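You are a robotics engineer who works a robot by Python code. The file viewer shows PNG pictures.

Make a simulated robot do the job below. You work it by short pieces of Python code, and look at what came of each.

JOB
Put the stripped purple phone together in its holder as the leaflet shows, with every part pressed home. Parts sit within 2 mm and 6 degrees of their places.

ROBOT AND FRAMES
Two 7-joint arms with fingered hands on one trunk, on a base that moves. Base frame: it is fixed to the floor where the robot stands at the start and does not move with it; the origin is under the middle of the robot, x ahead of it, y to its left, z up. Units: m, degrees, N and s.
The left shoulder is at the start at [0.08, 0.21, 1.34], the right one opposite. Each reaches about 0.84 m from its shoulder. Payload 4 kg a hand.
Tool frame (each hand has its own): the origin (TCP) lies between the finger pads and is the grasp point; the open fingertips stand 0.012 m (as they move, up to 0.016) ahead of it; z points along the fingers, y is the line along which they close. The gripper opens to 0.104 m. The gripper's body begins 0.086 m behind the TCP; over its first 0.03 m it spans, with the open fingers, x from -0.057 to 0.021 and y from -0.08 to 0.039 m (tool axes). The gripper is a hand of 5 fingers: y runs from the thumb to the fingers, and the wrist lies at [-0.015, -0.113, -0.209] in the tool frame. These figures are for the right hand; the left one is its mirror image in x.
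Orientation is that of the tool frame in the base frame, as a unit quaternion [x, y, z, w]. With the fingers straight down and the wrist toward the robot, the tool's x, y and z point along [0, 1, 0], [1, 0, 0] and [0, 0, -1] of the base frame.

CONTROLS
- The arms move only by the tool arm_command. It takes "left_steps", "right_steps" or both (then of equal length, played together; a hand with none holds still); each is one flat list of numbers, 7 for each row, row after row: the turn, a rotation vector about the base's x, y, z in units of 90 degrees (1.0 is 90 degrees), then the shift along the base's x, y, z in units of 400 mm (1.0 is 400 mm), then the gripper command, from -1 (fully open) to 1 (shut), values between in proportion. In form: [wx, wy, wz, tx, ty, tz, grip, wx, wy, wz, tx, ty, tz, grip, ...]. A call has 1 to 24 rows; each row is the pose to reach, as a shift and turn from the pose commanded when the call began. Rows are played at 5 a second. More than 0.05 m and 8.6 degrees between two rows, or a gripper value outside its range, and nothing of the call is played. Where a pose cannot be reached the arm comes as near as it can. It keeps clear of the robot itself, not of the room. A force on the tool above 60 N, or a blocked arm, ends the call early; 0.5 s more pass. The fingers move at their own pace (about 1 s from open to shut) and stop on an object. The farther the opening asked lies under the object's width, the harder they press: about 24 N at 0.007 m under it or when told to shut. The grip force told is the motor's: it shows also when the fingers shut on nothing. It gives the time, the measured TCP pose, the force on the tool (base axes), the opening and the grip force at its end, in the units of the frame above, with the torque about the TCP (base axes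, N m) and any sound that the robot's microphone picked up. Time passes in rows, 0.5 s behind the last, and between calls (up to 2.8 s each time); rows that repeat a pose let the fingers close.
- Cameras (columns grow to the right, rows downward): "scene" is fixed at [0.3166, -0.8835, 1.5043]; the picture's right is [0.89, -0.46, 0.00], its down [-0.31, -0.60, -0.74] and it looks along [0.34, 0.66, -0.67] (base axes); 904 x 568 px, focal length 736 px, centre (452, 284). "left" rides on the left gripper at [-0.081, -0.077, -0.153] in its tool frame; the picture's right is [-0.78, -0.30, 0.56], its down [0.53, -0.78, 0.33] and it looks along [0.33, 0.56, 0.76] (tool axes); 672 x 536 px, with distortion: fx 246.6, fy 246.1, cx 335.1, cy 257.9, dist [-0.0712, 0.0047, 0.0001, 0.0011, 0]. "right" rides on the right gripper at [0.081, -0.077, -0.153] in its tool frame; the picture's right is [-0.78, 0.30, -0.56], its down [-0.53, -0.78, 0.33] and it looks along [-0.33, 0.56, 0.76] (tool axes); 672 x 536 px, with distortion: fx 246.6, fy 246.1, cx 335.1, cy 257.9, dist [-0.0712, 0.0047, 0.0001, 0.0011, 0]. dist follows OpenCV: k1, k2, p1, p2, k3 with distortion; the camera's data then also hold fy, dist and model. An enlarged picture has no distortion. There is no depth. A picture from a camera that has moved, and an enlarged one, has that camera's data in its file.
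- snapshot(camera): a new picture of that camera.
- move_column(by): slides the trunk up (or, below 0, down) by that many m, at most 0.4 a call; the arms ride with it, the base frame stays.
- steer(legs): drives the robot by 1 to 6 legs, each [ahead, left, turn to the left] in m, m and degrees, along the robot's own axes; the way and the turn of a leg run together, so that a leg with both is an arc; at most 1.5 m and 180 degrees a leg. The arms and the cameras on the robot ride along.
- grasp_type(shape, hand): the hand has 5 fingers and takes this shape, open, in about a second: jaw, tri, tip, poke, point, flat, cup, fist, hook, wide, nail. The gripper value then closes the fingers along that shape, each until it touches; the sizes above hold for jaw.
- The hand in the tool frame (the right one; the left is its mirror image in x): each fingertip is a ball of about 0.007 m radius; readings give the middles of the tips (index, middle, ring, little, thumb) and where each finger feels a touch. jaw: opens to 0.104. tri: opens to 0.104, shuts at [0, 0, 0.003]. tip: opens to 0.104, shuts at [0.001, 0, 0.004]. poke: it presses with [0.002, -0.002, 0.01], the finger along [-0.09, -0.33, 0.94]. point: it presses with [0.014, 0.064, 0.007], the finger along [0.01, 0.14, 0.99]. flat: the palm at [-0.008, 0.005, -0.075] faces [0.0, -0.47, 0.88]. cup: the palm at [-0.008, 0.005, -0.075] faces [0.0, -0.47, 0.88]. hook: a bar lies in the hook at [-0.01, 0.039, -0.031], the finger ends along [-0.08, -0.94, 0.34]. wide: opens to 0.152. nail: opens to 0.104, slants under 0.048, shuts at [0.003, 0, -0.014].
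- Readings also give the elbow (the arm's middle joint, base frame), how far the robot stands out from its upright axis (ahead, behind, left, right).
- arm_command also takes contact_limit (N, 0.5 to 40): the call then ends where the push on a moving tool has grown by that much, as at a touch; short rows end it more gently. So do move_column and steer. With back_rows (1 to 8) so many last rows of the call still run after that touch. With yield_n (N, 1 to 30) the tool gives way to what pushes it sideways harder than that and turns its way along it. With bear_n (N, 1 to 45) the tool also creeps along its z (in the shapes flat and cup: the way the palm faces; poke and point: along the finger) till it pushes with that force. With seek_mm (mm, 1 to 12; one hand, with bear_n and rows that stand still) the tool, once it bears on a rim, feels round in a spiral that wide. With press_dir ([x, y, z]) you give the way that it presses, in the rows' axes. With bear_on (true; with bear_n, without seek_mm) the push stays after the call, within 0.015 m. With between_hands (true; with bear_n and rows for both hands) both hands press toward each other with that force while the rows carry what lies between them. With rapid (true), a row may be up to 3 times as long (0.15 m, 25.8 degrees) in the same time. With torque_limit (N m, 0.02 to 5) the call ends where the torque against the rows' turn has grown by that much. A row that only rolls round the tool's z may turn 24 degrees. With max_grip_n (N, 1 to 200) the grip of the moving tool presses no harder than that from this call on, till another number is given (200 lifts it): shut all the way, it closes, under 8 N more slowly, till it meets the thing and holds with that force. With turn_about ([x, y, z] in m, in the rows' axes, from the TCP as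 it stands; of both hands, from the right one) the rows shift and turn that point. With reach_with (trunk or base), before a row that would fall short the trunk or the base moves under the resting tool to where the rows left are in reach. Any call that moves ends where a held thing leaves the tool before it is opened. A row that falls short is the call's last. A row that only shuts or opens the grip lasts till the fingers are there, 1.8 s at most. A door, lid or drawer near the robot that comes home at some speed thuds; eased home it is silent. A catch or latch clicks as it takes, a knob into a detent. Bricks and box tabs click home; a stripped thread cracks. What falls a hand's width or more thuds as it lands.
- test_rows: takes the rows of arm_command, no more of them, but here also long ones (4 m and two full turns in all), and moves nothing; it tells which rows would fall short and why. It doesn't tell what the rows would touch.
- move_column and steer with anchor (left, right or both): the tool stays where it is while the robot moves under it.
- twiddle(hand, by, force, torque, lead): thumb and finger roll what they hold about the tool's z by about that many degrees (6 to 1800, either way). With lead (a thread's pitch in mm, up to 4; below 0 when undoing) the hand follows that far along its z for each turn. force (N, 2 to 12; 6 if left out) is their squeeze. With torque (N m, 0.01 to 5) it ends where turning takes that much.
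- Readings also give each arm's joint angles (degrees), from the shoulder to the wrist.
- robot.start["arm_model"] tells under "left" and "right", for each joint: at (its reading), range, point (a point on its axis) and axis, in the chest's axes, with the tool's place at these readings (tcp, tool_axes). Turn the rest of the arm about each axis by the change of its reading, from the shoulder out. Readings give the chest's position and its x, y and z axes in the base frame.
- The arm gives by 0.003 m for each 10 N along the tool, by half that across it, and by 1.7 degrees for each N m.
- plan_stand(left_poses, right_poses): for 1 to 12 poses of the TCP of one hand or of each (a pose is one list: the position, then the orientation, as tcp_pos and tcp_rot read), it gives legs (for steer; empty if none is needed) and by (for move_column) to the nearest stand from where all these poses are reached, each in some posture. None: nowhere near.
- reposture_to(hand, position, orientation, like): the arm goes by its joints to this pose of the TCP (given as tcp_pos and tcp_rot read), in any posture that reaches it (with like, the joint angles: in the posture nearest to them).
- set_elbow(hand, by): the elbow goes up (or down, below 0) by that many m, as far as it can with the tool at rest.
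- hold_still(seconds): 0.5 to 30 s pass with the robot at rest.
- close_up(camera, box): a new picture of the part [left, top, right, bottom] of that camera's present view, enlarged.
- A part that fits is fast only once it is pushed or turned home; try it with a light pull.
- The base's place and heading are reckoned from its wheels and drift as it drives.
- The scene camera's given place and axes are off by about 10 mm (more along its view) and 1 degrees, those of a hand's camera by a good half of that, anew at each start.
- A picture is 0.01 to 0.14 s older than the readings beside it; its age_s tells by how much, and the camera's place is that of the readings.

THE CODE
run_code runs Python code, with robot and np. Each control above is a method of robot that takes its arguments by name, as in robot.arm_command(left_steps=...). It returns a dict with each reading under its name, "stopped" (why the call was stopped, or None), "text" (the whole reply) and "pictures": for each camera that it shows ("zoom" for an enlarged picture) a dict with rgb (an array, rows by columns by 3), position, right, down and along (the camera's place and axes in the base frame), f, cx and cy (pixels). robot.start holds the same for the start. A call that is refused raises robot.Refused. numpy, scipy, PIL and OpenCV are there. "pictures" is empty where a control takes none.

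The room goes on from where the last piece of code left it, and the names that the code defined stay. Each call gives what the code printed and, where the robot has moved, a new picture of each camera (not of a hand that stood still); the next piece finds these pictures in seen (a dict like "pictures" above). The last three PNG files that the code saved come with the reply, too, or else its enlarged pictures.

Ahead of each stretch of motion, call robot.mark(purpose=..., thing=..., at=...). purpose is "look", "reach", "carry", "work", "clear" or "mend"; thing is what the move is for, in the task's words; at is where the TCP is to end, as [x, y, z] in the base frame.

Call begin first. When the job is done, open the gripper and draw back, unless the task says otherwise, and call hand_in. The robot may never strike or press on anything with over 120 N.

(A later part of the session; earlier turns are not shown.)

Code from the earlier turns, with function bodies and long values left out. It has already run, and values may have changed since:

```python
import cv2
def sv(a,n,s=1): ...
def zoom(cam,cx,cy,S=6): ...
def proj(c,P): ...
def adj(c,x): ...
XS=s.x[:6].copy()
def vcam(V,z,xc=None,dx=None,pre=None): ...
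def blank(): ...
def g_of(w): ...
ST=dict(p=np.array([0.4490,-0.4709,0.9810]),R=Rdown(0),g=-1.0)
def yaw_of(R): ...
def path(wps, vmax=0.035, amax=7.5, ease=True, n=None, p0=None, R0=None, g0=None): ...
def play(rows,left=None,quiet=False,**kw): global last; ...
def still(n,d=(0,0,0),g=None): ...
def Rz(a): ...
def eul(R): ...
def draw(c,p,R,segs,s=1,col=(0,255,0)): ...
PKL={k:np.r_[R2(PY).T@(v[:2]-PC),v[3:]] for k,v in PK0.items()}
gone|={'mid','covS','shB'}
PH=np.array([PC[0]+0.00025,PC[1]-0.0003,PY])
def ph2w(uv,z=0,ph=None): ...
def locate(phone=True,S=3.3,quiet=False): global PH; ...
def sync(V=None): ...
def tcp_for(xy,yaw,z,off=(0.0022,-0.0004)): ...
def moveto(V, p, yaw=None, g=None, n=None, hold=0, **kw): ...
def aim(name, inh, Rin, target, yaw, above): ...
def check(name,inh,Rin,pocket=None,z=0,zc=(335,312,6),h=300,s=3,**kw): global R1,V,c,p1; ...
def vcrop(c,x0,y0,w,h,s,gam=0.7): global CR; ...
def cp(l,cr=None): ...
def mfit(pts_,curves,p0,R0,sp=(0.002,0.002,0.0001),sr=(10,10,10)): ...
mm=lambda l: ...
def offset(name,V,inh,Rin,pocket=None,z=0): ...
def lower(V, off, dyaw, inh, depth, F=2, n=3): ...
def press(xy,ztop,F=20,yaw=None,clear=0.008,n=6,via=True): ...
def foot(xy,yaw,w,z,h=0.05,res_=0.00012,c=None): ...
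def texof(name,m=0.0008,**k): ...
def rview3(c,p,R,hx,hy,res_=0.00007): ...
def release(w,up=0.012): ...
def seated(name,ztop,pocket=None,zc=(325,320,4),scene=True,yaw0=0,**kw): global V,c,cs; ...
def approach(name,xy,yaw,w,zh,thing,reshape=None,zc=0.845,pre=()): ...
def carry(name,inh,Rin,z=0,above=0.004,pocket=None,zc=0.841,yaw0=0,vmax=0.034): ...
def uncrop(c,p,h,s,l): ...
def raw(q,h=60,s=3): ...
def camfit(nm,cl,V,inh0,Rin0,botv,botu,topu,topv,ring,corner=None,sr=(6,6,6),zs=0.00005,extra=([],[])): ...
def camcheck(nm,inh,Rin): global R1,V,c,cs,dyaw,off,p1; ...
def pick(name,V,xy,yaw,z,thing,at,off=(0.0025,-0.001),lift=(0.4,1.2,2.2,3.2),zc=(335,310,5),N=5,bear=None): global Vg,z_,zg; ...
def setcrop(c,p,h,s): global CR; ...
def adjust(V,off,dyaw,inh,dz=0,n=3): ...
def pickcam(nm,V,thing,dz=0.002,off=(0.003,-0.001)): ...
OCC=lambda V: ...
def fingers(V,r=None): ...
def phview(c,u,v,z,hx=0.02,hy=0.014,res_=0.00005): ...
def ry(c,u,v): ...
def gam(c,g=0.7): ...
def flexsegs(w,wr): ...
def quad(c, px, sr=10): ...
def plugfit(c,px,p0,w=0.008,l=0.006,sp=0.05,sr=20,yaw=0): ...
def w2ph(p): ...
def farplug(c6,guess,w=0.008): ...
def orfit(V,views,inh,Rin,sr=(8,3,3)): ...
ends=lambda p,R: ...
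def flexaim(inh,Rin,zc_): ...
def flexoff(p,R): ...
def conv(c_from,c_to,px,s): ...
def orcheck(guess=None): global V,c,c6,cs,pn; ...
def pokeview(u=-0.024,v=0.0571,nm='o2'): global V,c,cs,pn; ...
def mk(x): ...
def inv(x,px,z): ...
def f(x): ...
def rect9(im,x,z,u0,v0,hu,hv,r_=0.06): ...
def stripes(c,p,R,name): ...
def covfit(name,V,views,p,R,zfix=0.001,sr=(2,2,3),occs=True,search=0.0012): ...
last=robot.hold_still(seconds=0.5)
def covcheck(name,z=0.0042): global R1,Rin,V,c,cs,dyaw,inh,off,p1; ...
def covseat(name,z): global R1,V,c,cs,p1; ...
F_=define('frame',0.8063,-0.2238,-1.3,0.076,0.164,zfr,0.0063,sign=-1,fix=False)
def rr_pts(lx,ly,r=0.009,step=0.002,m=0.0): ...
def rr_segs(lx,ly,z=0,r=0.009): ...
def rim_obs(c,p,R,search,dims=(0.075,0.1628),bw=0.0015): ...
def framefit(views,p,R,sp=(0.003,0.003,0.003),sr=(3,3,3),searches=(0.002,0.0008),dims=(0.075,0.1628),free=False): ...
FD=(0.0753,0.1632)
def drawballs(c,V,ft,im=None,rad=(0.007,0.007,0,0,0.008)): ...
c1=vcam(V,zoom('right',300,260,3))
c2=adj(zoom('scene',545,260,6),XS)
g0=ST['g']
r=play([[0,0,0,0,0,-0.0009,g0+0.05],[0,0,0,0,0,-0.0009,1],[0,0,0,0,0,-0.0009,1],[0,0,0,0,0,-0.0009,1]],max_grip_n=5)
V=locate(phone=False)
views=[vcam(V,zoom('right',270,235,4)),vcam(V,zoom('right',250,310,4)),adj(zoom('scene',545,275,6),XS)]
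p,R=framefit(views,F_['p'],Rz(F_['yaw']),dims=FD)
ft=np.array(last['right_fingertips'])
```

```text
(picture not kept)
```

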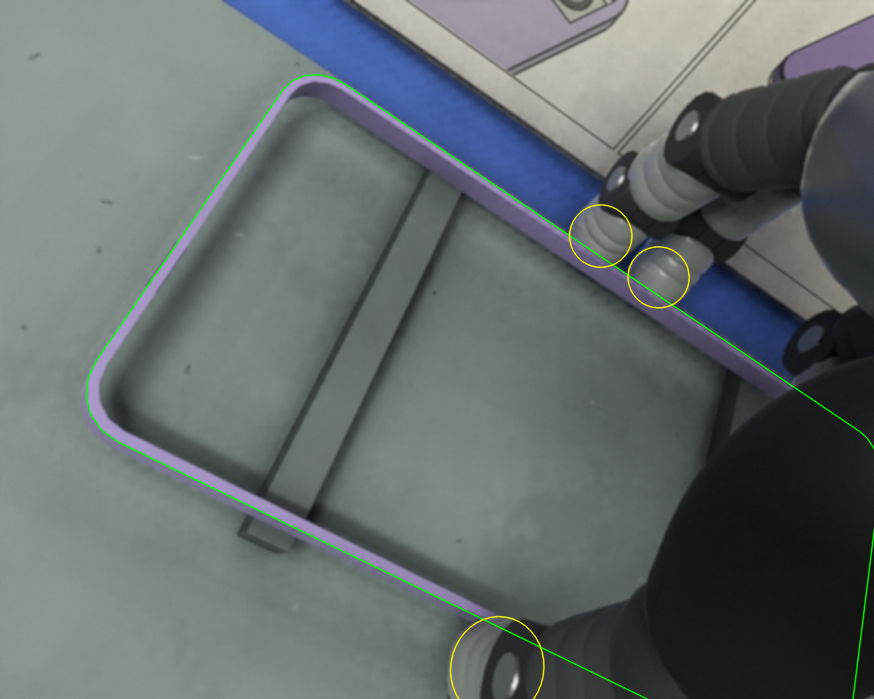

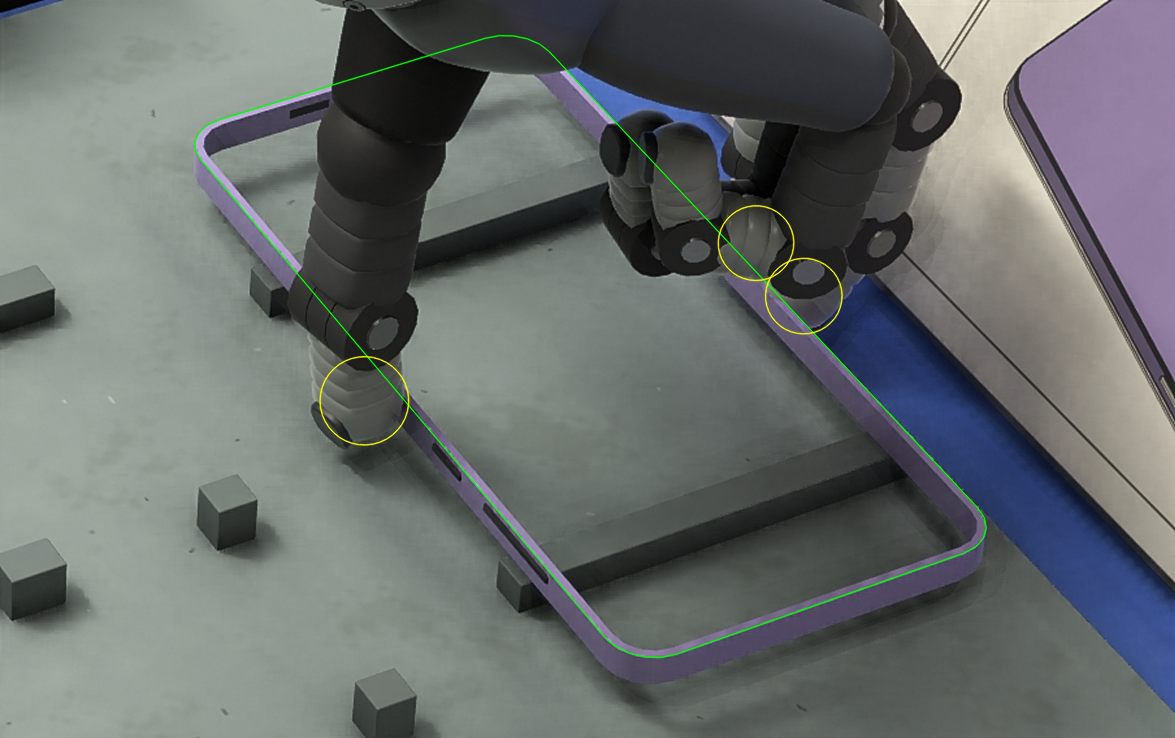

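```python
sync(V)
inh=V['R'].inv().apply(p-V['p']);Rin=V['R'].inv()*R
PKL['frame']=np.array([0,0,0.0]) if 'frame' not in PKL else PKL['frame']
print(PKL['battery'] if 'battery' in PKL else list(PKL.items())[:2])
tp,ty=aim('frame',inh,Rin,ph2w(np.array([0,0.]),0)[0],PH[2],0.0075);print(tp,ty,ph2w(np.array([0,0.]),0))
gone.add('frame')
robot.mark(purpose='carry',thing='frame',at=[float(a) for a in tp])
d=tp[:2]-ST['p'][:2];d/=np.linalg.norm(d)
wps=[(ST['p']+[0,0,0.008],None,1),(np.r_[ST['p'][:2]+d*0.025,0.846],None,1),(np.r_[tp[:2]+-d*0.05,0.852],ty,1),(np.r_[tp[:2]-d*0.008,0.850],None,1),(tp,None,1)]
rows=path(wps,vmax=0.026);print(np.round(rows[:,3:6]*1000,1))
r=play(rows)
V=locate(phone=False);blank()
```

```text
[('spk', array([0.0225, 0.065 , 0.0196, 0.0245])), ('sub', array([-0.0165,  0.065 ,  0.0316,  0.0245]))]
[ 0.5579 -0.3293  0.8399] -0.8619352442018067 [[ 0.5561 -0.33    0.8248]]
[[  -2.5   -1.1   10.2]
 [ -18.9   -8.1   24.5]
 [ -38.8  -16.6   28.5]
 [ -59.9  -25.6   29.2]
 [ -80.9  -34.6   29.9]
 [-102.   -43.6   30.6]
 [-123.   -52.6   31.3]
 [-144.1  -61.6   32. ]
 [-165.1  -70.6   32.7]
 [-186.2  -79.6   33.4]
 [-207.2  -88.6   33.8]
 [-228.3  -97.6   32.7]
 [-243.8 -104.3   29.1]
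 [-249.  -106.5   21.9]]
stop: None | t 343.1 pos [0.5572, -0.3289, 0.841] cmd [ 0.5579 -0.3293  0.8399] yaw -0.8 F [0.5, 0.1, -0.1] w 0.0746 gf 5.4 tips [0.0083, 0.0437, 0.0043] [0.0, -0.0444, 0.0026]
   > right_touch: [[0.0079, 0.0378, 0.0042], [-0.0098, 0.0376, 0.0043], -, -, [-0.0004, -0.0392, 0.0031]]
   > right joints allow a turn about the tool's z of: [90.0, -220.0]
fit [(32, 0.22)] tool [ 0.5574 -0.3292  0.841 ] yaw -0.79 z [-0.0006  0.0015] | phone [-0.08  0.13 -0.03]
at 343 s; pictures: scene, right, z.png
```

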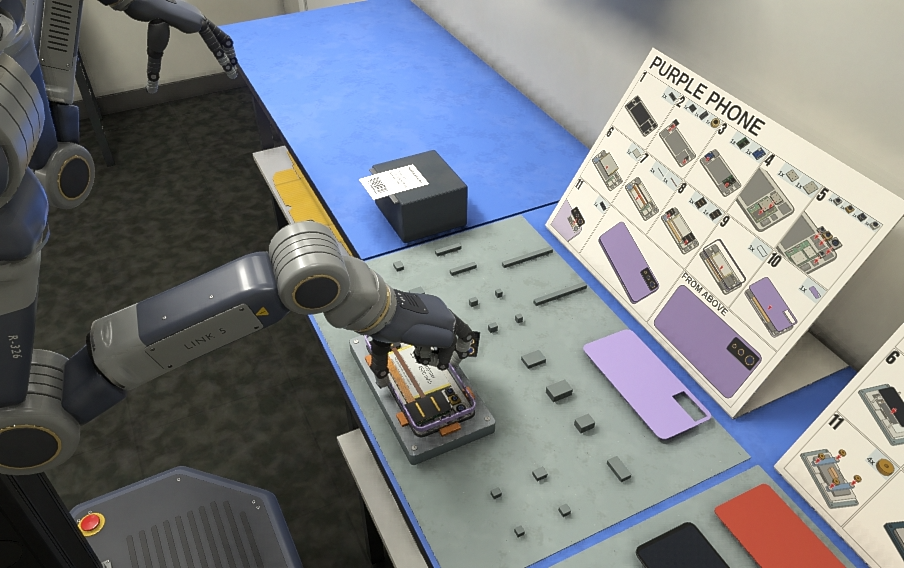

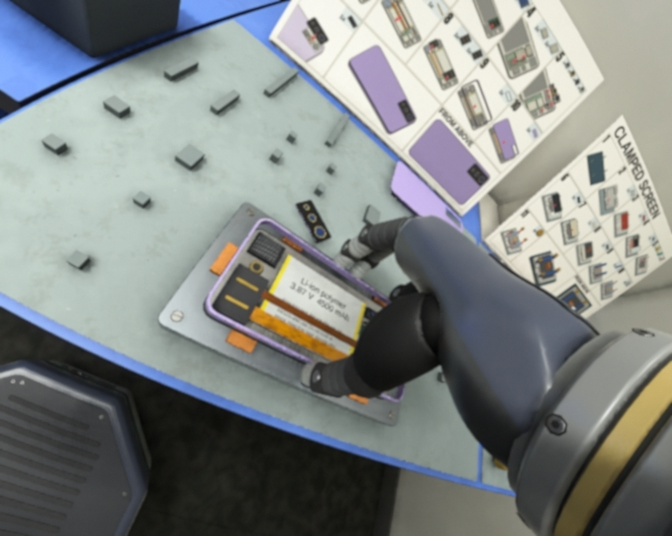

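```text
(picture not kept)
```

```python
def fviews(V): return [vcam(V,zoom('right',270,255,4)),vcam(V,zoom('right',260,320,4)),adj(zoom('scene',425,390,6),XS)]
views=fviews(V)
p,R=framefit(views,V['p']+V['R'].apply(inh),V['R']*Rin,dims=FD)
inh=V['R'].inv().apply(p-V['p']);Rin=V['R'].inv()*R;print(inh,eul(Rin))
print('off',w2ph(p),'yaw',eul(R)[0]-PH[2])
for c,n in((views[0],'a.png'),(views[1],'b.png'),(views[2],'c.png')):
    im=draw(c,p,R,rr_segs(0.0769,0.1648),1.5)
    im=draw(c,ph2w(np.array([0,0.]),0)[0],Rz(PH[2]),rr_segs(0.0726,0.1605,0,0.008),im,(255,0,0));sv(im,n)
```

```text
rim [(93, 0.05), (75, 0.28), (132, 0.23)] bw 1.80 dims [ 75.3 163.2] [ 0.5559 -0.3299  0.8394] [-1.25 -0.37  0.3 ]
[-0.0007 -0.0014  0.0017] [-90.47  -0.22 179.6 ]
off [-0.1927  0.0849 14.6063] yaw 0.06193524420180663
at 343 s; pictures: a.png, b.png, c.png
```

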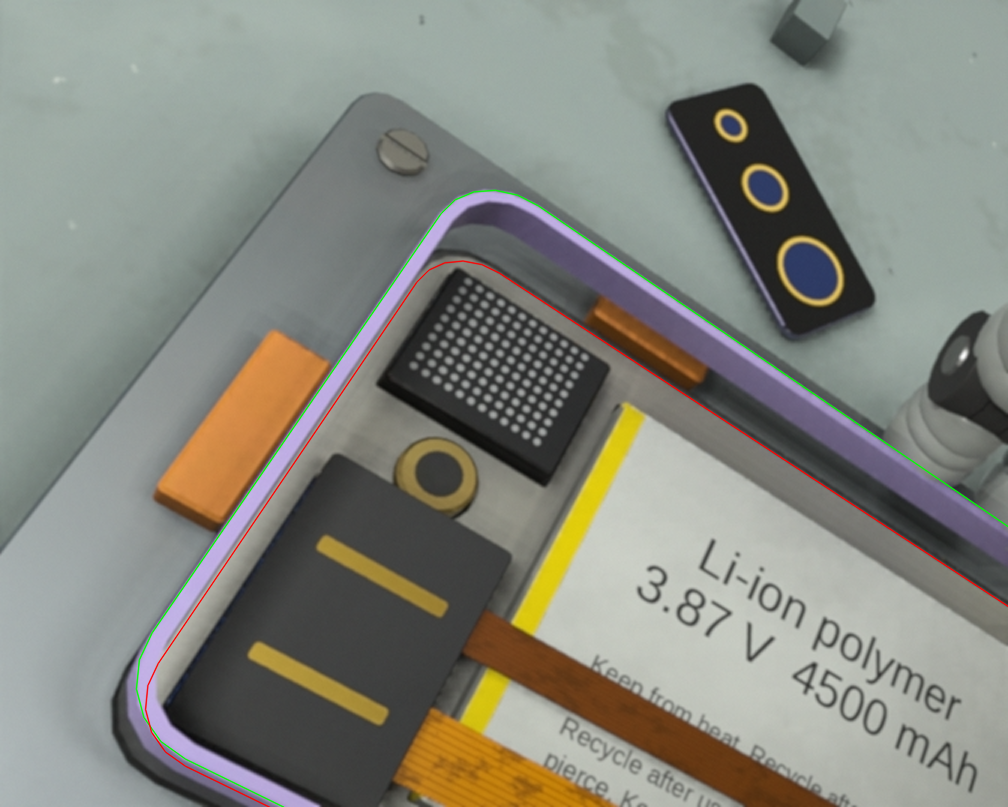

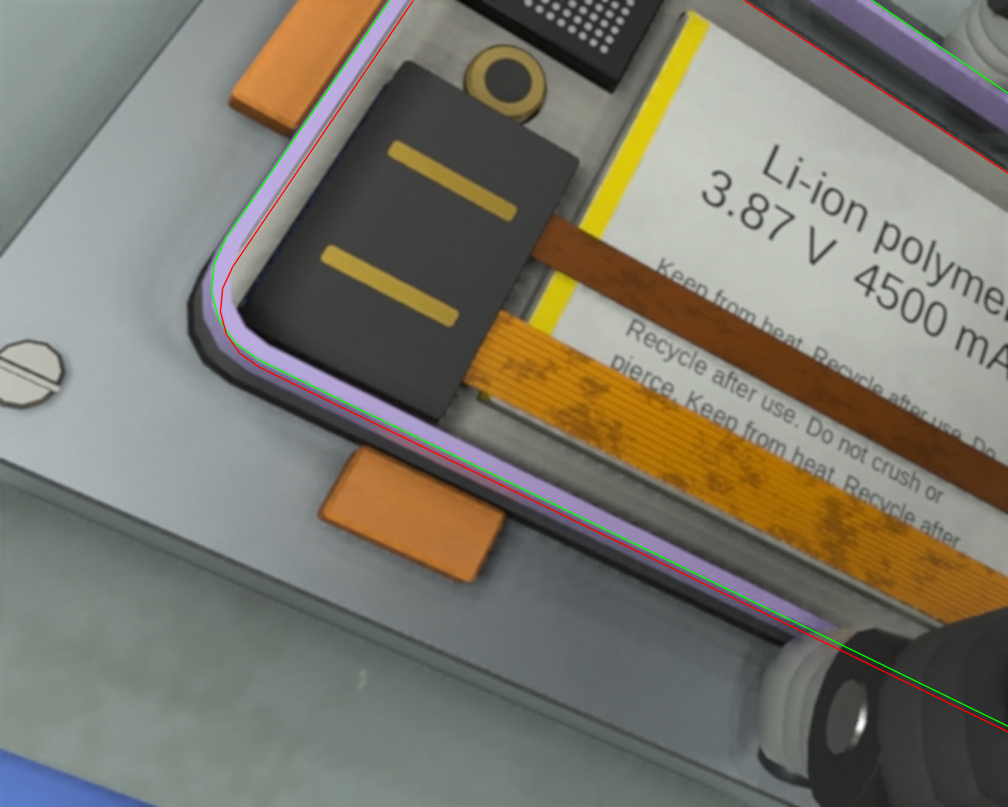

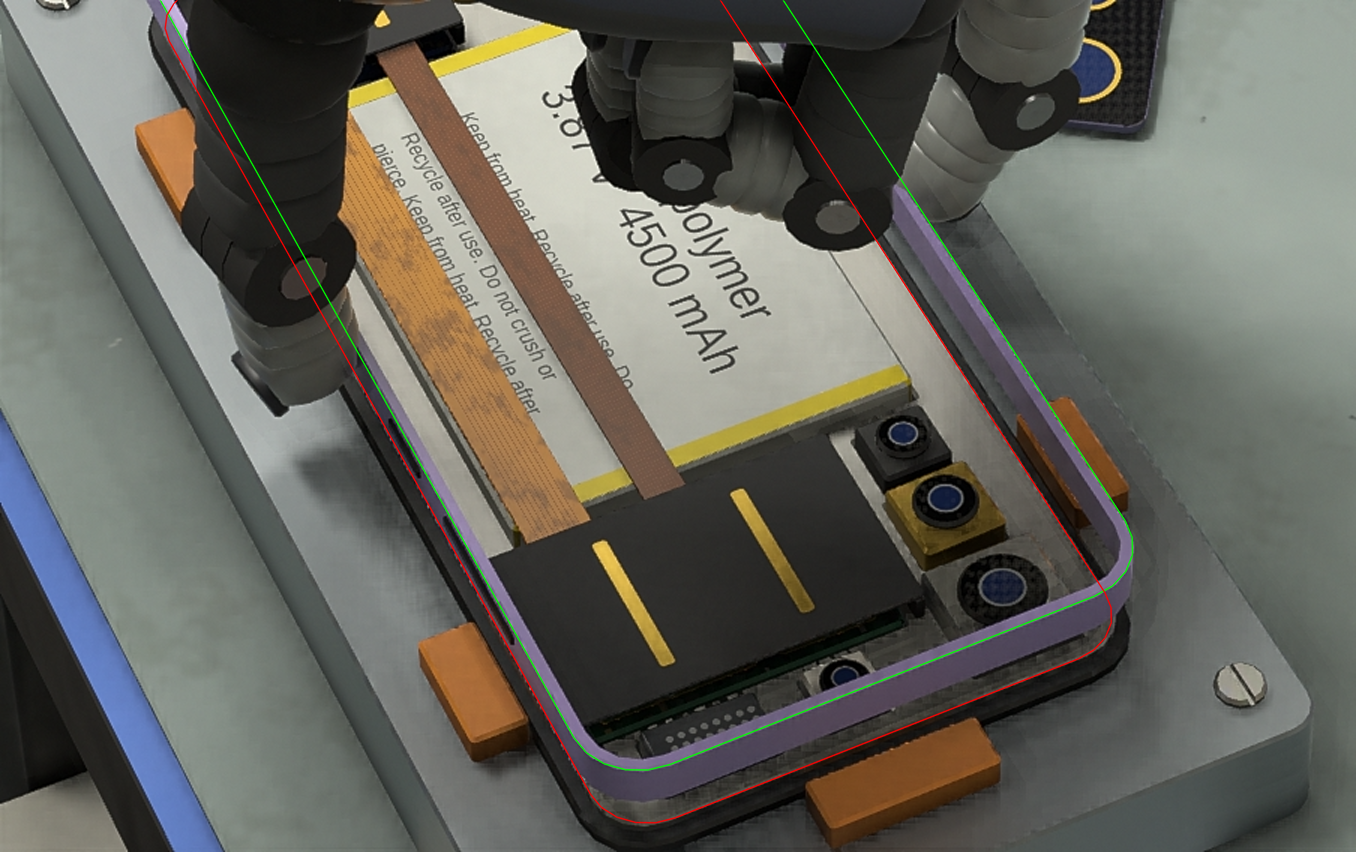

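```python
off=p-ph2w(np.array([0,0.]),0)[0]
r=adjust(V,off,0,inh,dz=-0.0068,n=3)
V=locate(phone=False);blank()
views=fviews(V)
p,R=framefit(views,V['p']+V['R'].apply(inh),V['R']*Rin,dims=FD)
inh=V['R'].inv().apply(p-V['p']);Rin=V['R'].inv()*R;print(inh,eul(Rin))
print('off',w2ph(p),'yaw',eul(R)[0]-PH[2])
for c,n in((views[0],'a.png'),(views[2],'c.png')):
    im=draw(c,p,R,rr_segs(0.0769,0.1648),1.5)
    im=draw(c,ph2w(np.array([0,0.]),0)[0],Rz(PH[2]),rr_segs(0.0726,0.1605,0,0.008),im,(255,0,0));sv(im,n)
```

```text
stop: None | t 344.1 pos [0.5566, -0.3278, 0.8344] cmd [ 0.5575 -0.3293  0.8342] yaw -0.8 F [0.4, -0.6, -1.1] w 0.0746 gf 5.2 tips [0.0083, 0.0437, 0.0043] [-0.0001, -0.0447, 0.0034]
   > right_touch: [[0.0082, 0.0386, 0.0042], [-0.0087, 0.0379, 0.0036], -, -, [-0.0004, -0.0393, 0.0033]]
   > right joints allow a turn about the tool's z of: [90.0, -220.0]
fit [(54, 0.23)] tool [ 0.5572 -0.3285  0.8333] yaw -0.78 z [-0.0012  0.0013] | phone [-0.08  0.13 -0.03]
rim [(93, 0.05), (74, 0.23), (138, 0.29)] bw 1.70 dims [ 75.3 163.2] [ 0.5558 -0.3292  0.8317] [-1.18 -0.27  0.45]
[-0.0008 -0.0014  0.0016] [-90.4   -0.39 179.67]
off [-0.3226  0.7192  6.9608] yaw 0.1319352442018067
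at 344 s; pictures: scene, right, z.png, a.png, c.png
```

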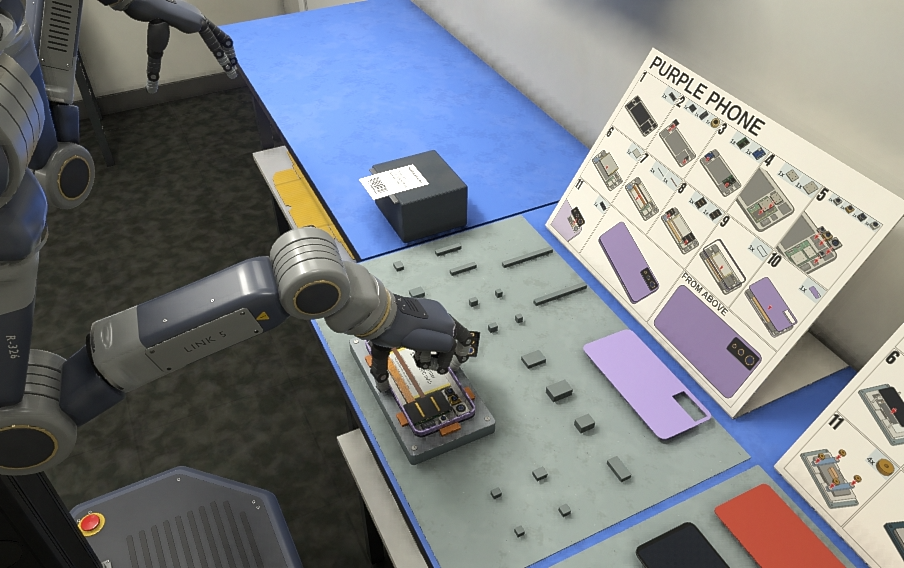

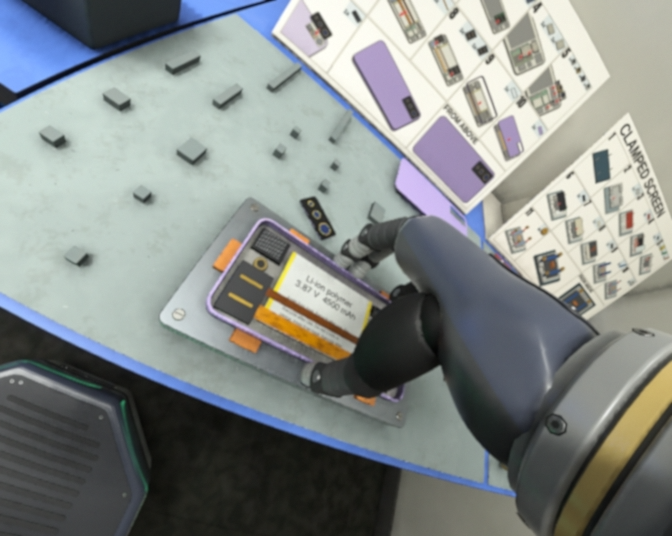

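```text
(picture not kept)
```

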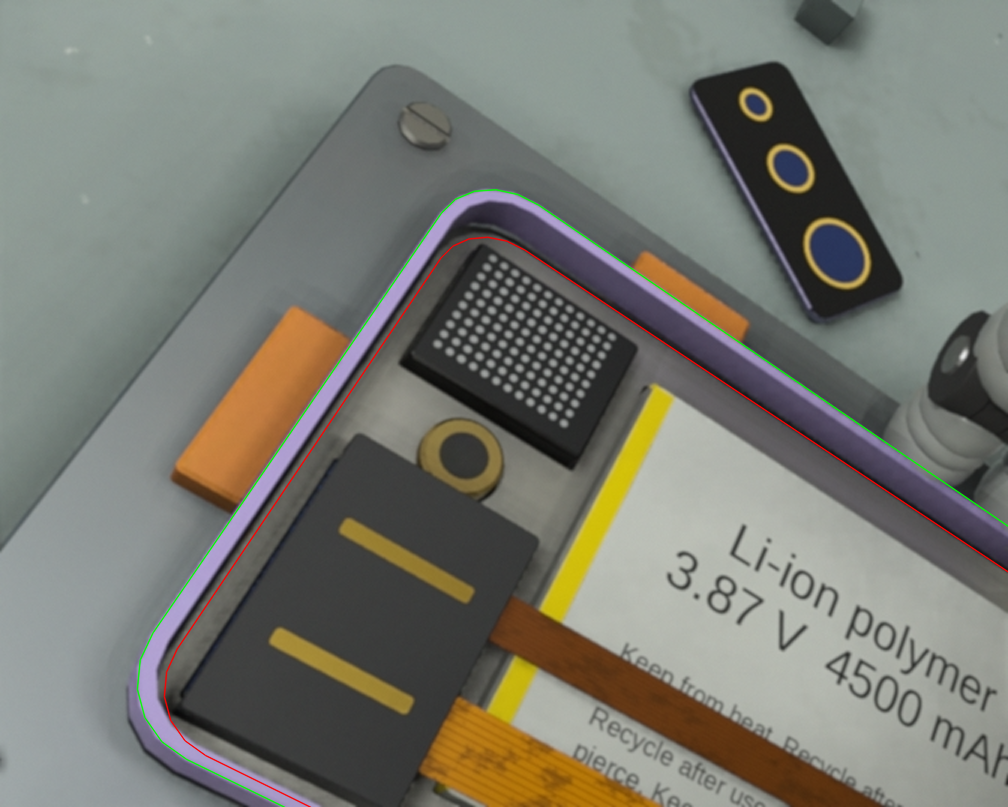

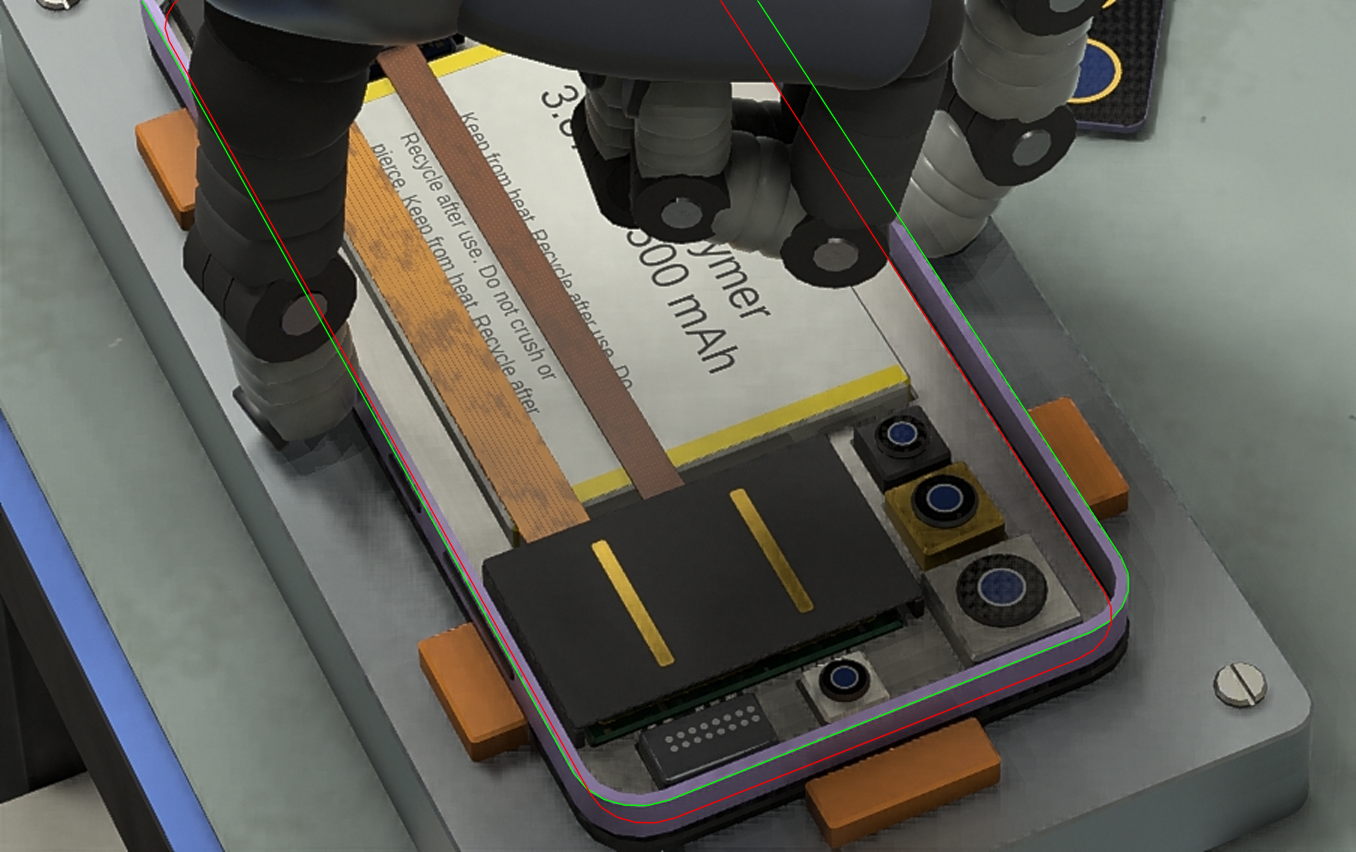

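```python
off=p-ph2w(np.array([0,0.]),0)[0]
sync(V);d=-off[:2]*1.0
r=play([[0,0,0,*d,0,1],[0,0,0,*d,-0.0006,1],[0,0,0,*d,-0.0012,1],[0,0,0,*d,-0.0012,1],[0,0,0,*d,-0.0012,1]],bear_n=3)
V=locate(phone=False);blank()
views=fviews(V)
p,R=framefit(views,V['p']+V['R'].apply(inh),V['R']*Rin,dims=FD)
inh=V['R'].inv().apply(p-V['p']);Rin=V['R'].inv()*R;print(inh,eul(Rin))
print('off',w2ph(p),'yaw',eul(R)[0]-PH[2])
for c,n in((views[0],'a.png'),(views[2],'c.png')):
    im=draw(c,p,R,rr_segs(0.0769,0.1648),1.5)
    im=draw(c,ph2w(np.array([0,0.]),0)[0],Rz(PH[2]),rr_segs(0.0726,0.1605,0,0.008),im,(255,0,0));sv(im,n)
```

```text
stop: None | t 345.3 pos [0.558, -0.3284, 0.8322] cmd [ 0.5575 -0.3292  0.8322] yaw -0.8 F [-0.1, 0.1, 2.6] w 0.0745 gf 5.1 tips [0.0083, 0.0437, 0.0043] [0.0011, -0.0454, 0.0025]
   > right_mean force: [-0.36, 0.1, 3.59]
   > right_touch: [[0.0081, 0.038, 0.0042], [-0.01, 0.0402, 0.0078], -, -, [-0.0001, -0.0394, 0.0028]]
   > right joints allow a turn about the tool's z of: [90.0, -220.0]
fit [(52, 0.15)] tool [ 0.5579 -0.3293  0.8319] yaw -0.76 z [ 0.0037 -0.0004] | phone [-0.08  0.13 -0.03]
rim [(93, 0.06), (76, 0.26), (136, 0.35)] bw 1.80 dims [ 75.3 163.2] [ 0.5564 -0.3299  0.8306] [-1.23 -0.2  -0.06]
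[-0.0006 -0.0016  0.0013] [ -90.46    0.04 -179.99]
off [0.2897 0.0726 5.8614] yaw 0.08193524420180665
at 345 s; pictures: scene, z.png, a.png, c.png
```

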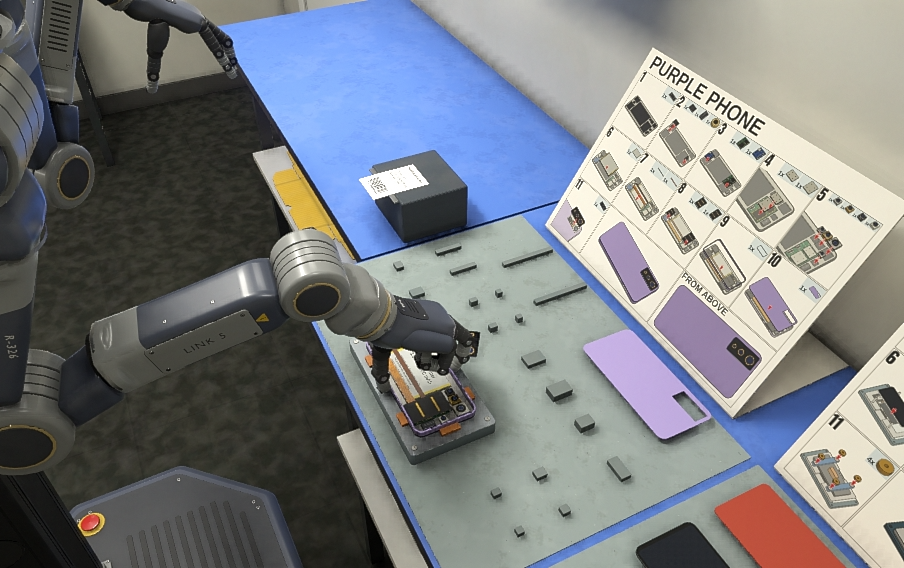

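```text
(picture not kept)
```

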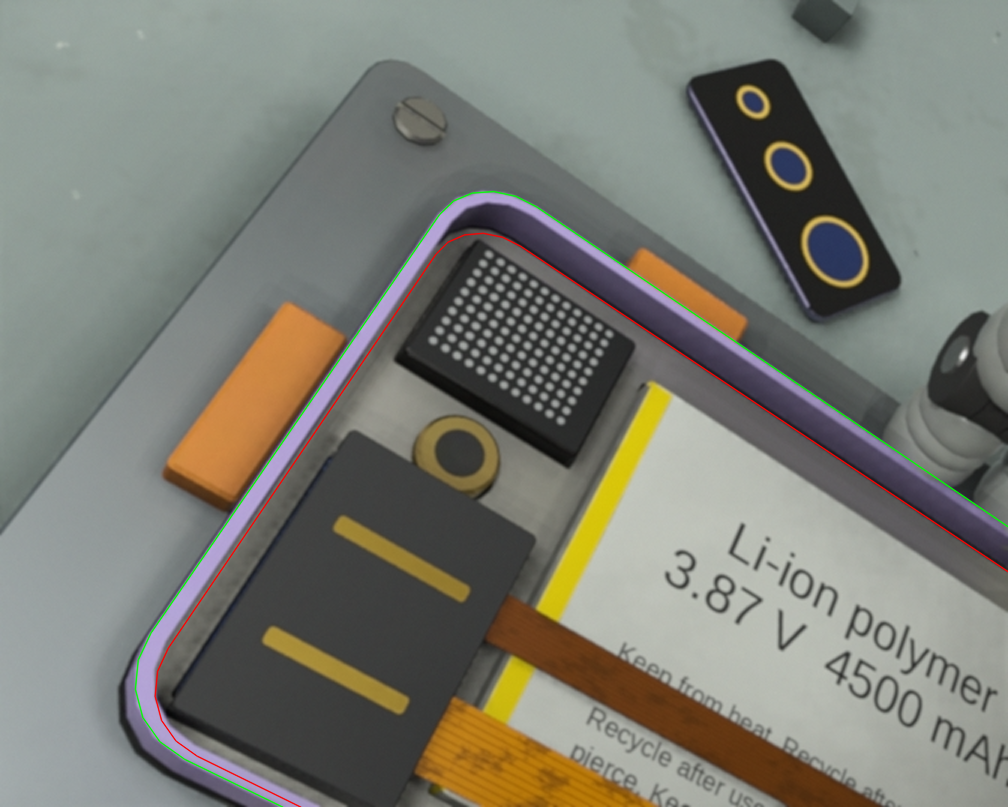

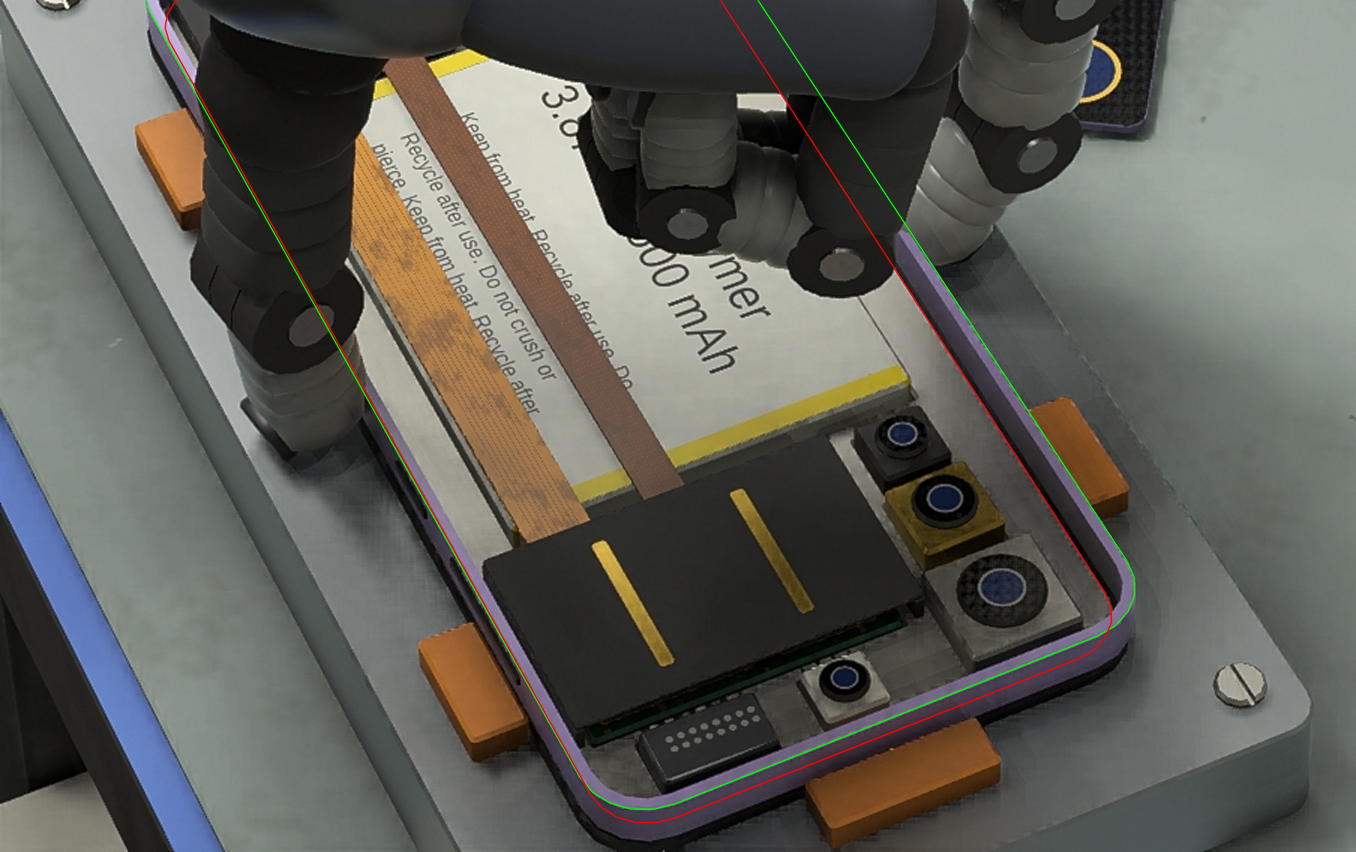

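```python
FP,FR=p.copy(),R
sync(V);ST['p'][2]-=0.00048*3.0
p0=V['p'].copy()
ctr=FP[:2]
tgt=tcp_for(ctr,yaw_of(V['R']),FP[2]+0.0113+0.0022,(0.0,-0.0002))
robot.mark(purpose='clear',thing='frame',at=[float(a) for a in tgt])
dz=tgt[2]-ST['p'][2];dx,dy=tgt[:2]-ST['p'][:2];print(tgt,dx,dy,dz)
go_=g_of(0.085);gp=g_of(0.0622)
rows=[[0,0,0,0,0,0.0011,1],[0,0,0,0,0,0.0014,go_],[0,0,0,0,0,0.0018,go_],[0,0,0,dx*0.4,dy*0.4,0.005,go_],[0,0,0,dx,dy,dz*0.8,go_],[0,0,0,dx,dy,dz+0.0005,go_],[0,0,0,dx,dy,dz+0.0005,(go_+gp)/2],[0,0,0,dx,dy,dz,gp],[0,0,0,dx,dy,dz,gp]]
r=play(rows)
print(last['right_fingertips'])
V=locate(phone=False);blank()
views=fviews(V)
p,R=framefit(views,FP,FR,dims=FD)
print('off',w2ph(p),'yaw',eul(R)[0]-PH[2])
ft=np.array(last['right_fingertips'])
print([np.round(w2ph(V['p']+V['R'].apply(ft[i])),1) for i in(0,1,4)])
for c,n in((vcam(V,zoom('right',300,300,3)),'a.png'),(views[2],'c.png')):
    im=draw(c,p,R,rr_segs(0.0769,0.1648),1.3);sv(drawballs(c,V,ft,im),n)
```

```text
[ 0.5566 -0.3299  0.8441] -0.0013610809746020802 -0.0006217090476043352 0.01365928886378076
stop: None | t 349.0 pos [0.5561, -0.3284, 0.8436] cmd [ 0.5566 -0.3299  0.8441] yaw -0.8 F [1.3, -0.4, 0.4] w 0.0613 gf 0.0 tips [0.0087, 0.0384, 0.0042] [0.0003, -0.0374, 0.0029]
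   > right joints allow a turn about the tool's z of: [90.0, -220.0]
[[0.0087, 0.0384, 0.0042], [-0.0089, 0.0382, 0.0027], [-0.0246, -0.0071, -0.0567], [-0.0369, -0.0088, -0.0621], [0.0003, -0.0374, 0.0029]]
fit [(48, 0.19)] tool [ 0.5564 -0.3299  0.8442] yaw -0.77 z [-0.0012  0.0012] | phone [-0.08  0.13 -0.03]
rim [(83, 0.36), (81, 0.38), (140, 0.22)] bw 1.75 dims [ 75.3 163.2] [ 0.5559 -0.3296  0.8307] [-1.32 -0.09 -0.08]
off [-0.1532  0.3694  5.927 ] yaw -0.008064755798193435
[array([38.6,  9.1, 15.2]), array([38.6, -8.5, 16.7]), array([-37.1,  -0. ,  16.6])]
at 349 s; pictures: scene, right, z.png, a.png, c.png
```

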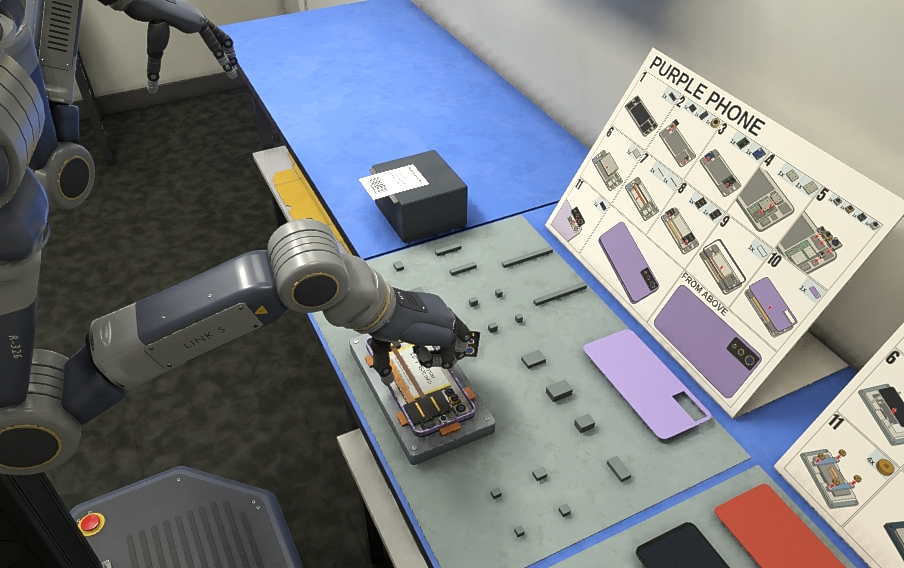

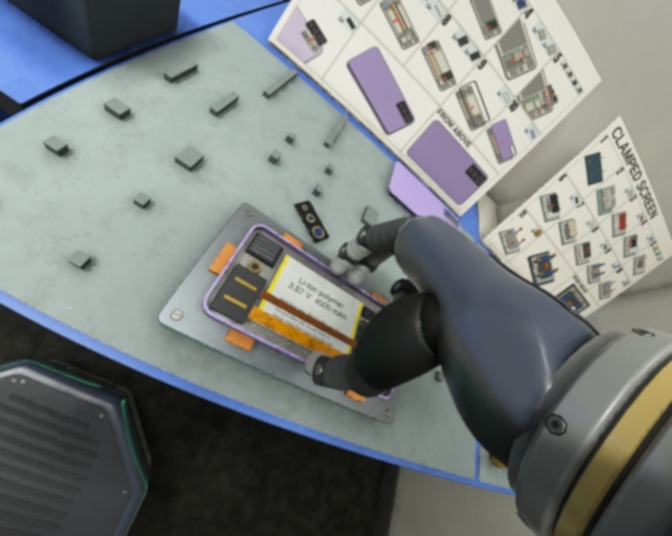

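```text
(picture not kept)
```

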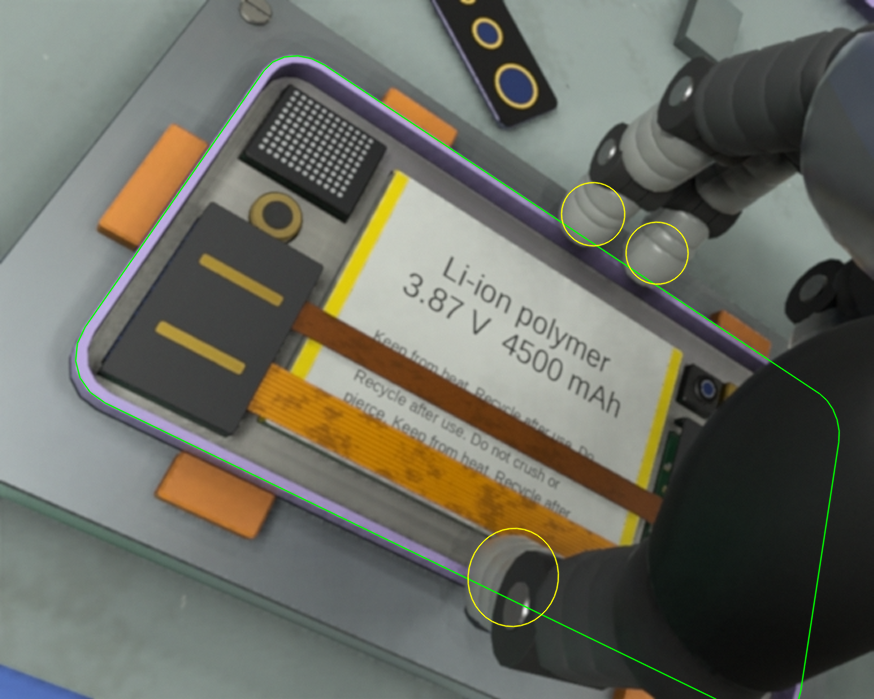

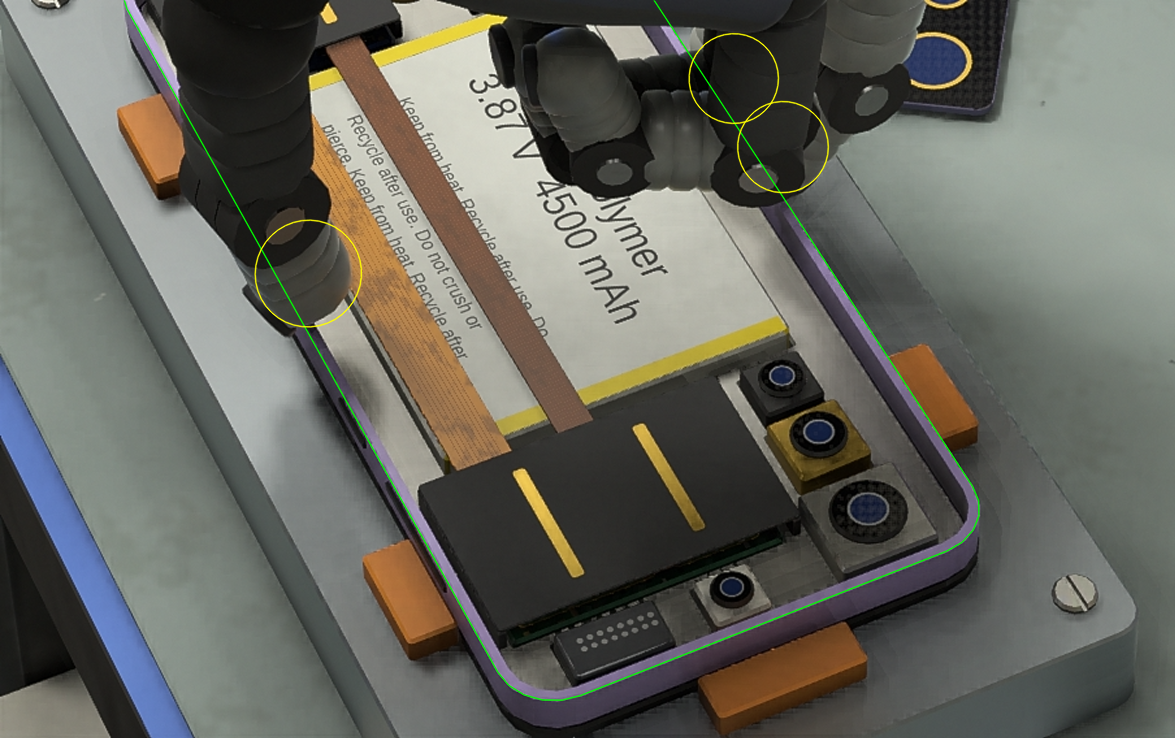

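```python
sync(V)
robot.mark(purpose='work',thing='frame',at=[float(V['p'][0]-0.0006),float(V['p'][1]),0.8405])
r=play([[0,0,0,-0.0006,0,-0.0015,ST['g']]]+still(7,(-0.0006,0,-0.003)),bear_n=14,press_dir=[0,0,-1],max_grip_n=200)
print(last['right_fingertips'])
V=locate(phone=False);blank()
views=fviews(V)
p,R=framefit(views,FP,FR,dims=FD)
print('off',w2ph(p),'yaw',eul(R)[0]-PH[2])
ft=np.array(last['right_fingertips'])
print([np.round(w2ph(V['p']+V['R'].apply(ft[i])),1) for i in(0,1,4)])
for c,n in((vcam(V,zoom('right',300,300,3)),'a.png'),(views[2],'c.png')):
    im=draw(c,p,R,rr_segs(0.0769,0.1648),1.3);sv(drawballs(c,V,ft,im),n)
```

```text
stop: None | t 350.8 pos [0.557, -0.3292, 0.8395] cmd [ 0.5558 -0.3299  0.8395] yaw -1.0 F [-1.3, 0.4, 14.0] w 0.0618 gf 0.0 tips [0.0087, 0.0384, 0.0042] [-0.0007, -0.0383, 0.0026]
   > right_mean force: [-0.84, -0.3, 14.29]
   > right_touch: [-, [-0.0097, 0.0358, 0.011], -, -, [0.0002, -0.0393, 0.0103]]
   > right joints allow a turn about the tool's z of: [90.0, -220.0]
   > heard: snap
[[0.0087, 0.0384, 0.0042], [-0.0091, 0.0375, 0.0029], [-0.0246, -0.0071, -0.0567], [-0.0369, -0.0088, -0.0621], [-0.0007, -0.0383, 0.0026]]
fit [(40, 0.17)] tool [ 0.5577 -0.33    0.8395] yaw -0.90 z [ 0.0205 -0.005 ] | phone [-0.08  0.13 -0.03]
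rim [(83, 0.52), (80, 0.39), (138, 0.24)] bw 1.75 dims [ 75.3 163.2] [ 0.5562 -0.3296  0.8294] [-1.29  0.01 -0.04]
off [0.0934 0.3607 4.6498] yaw 0.021935244201806592
[array([40. ,  8.9, 11.2]), array([39.2, -8.9, 12.6]), array([-36.6,  -1. ,  11.3])]
at 351 s; pictures: scene, right, z.png, a.png, c.png
```

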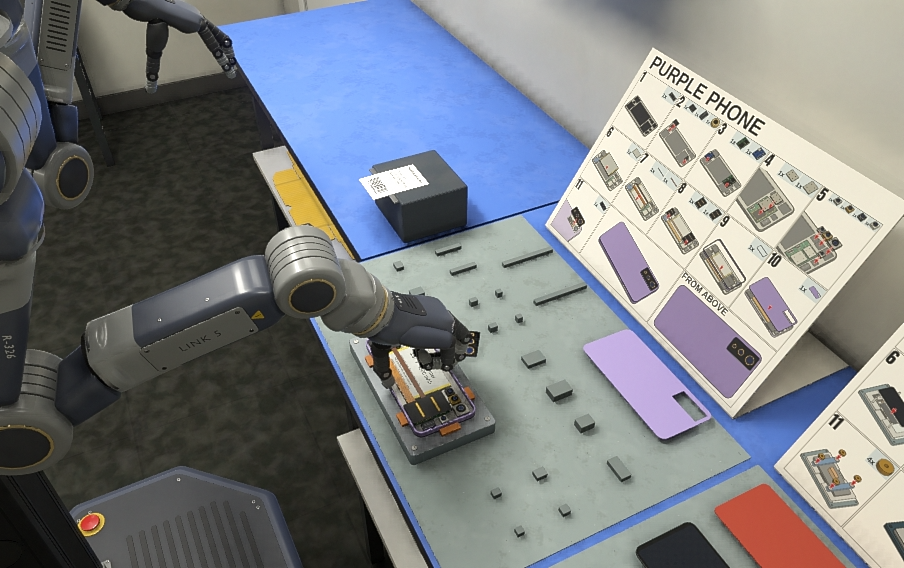

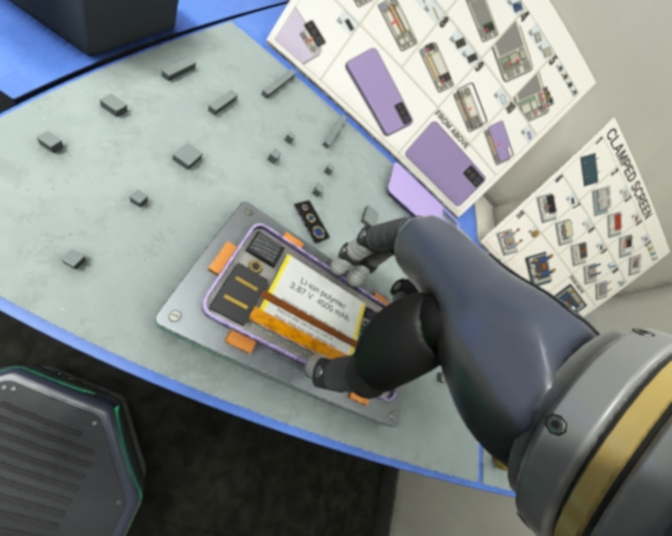

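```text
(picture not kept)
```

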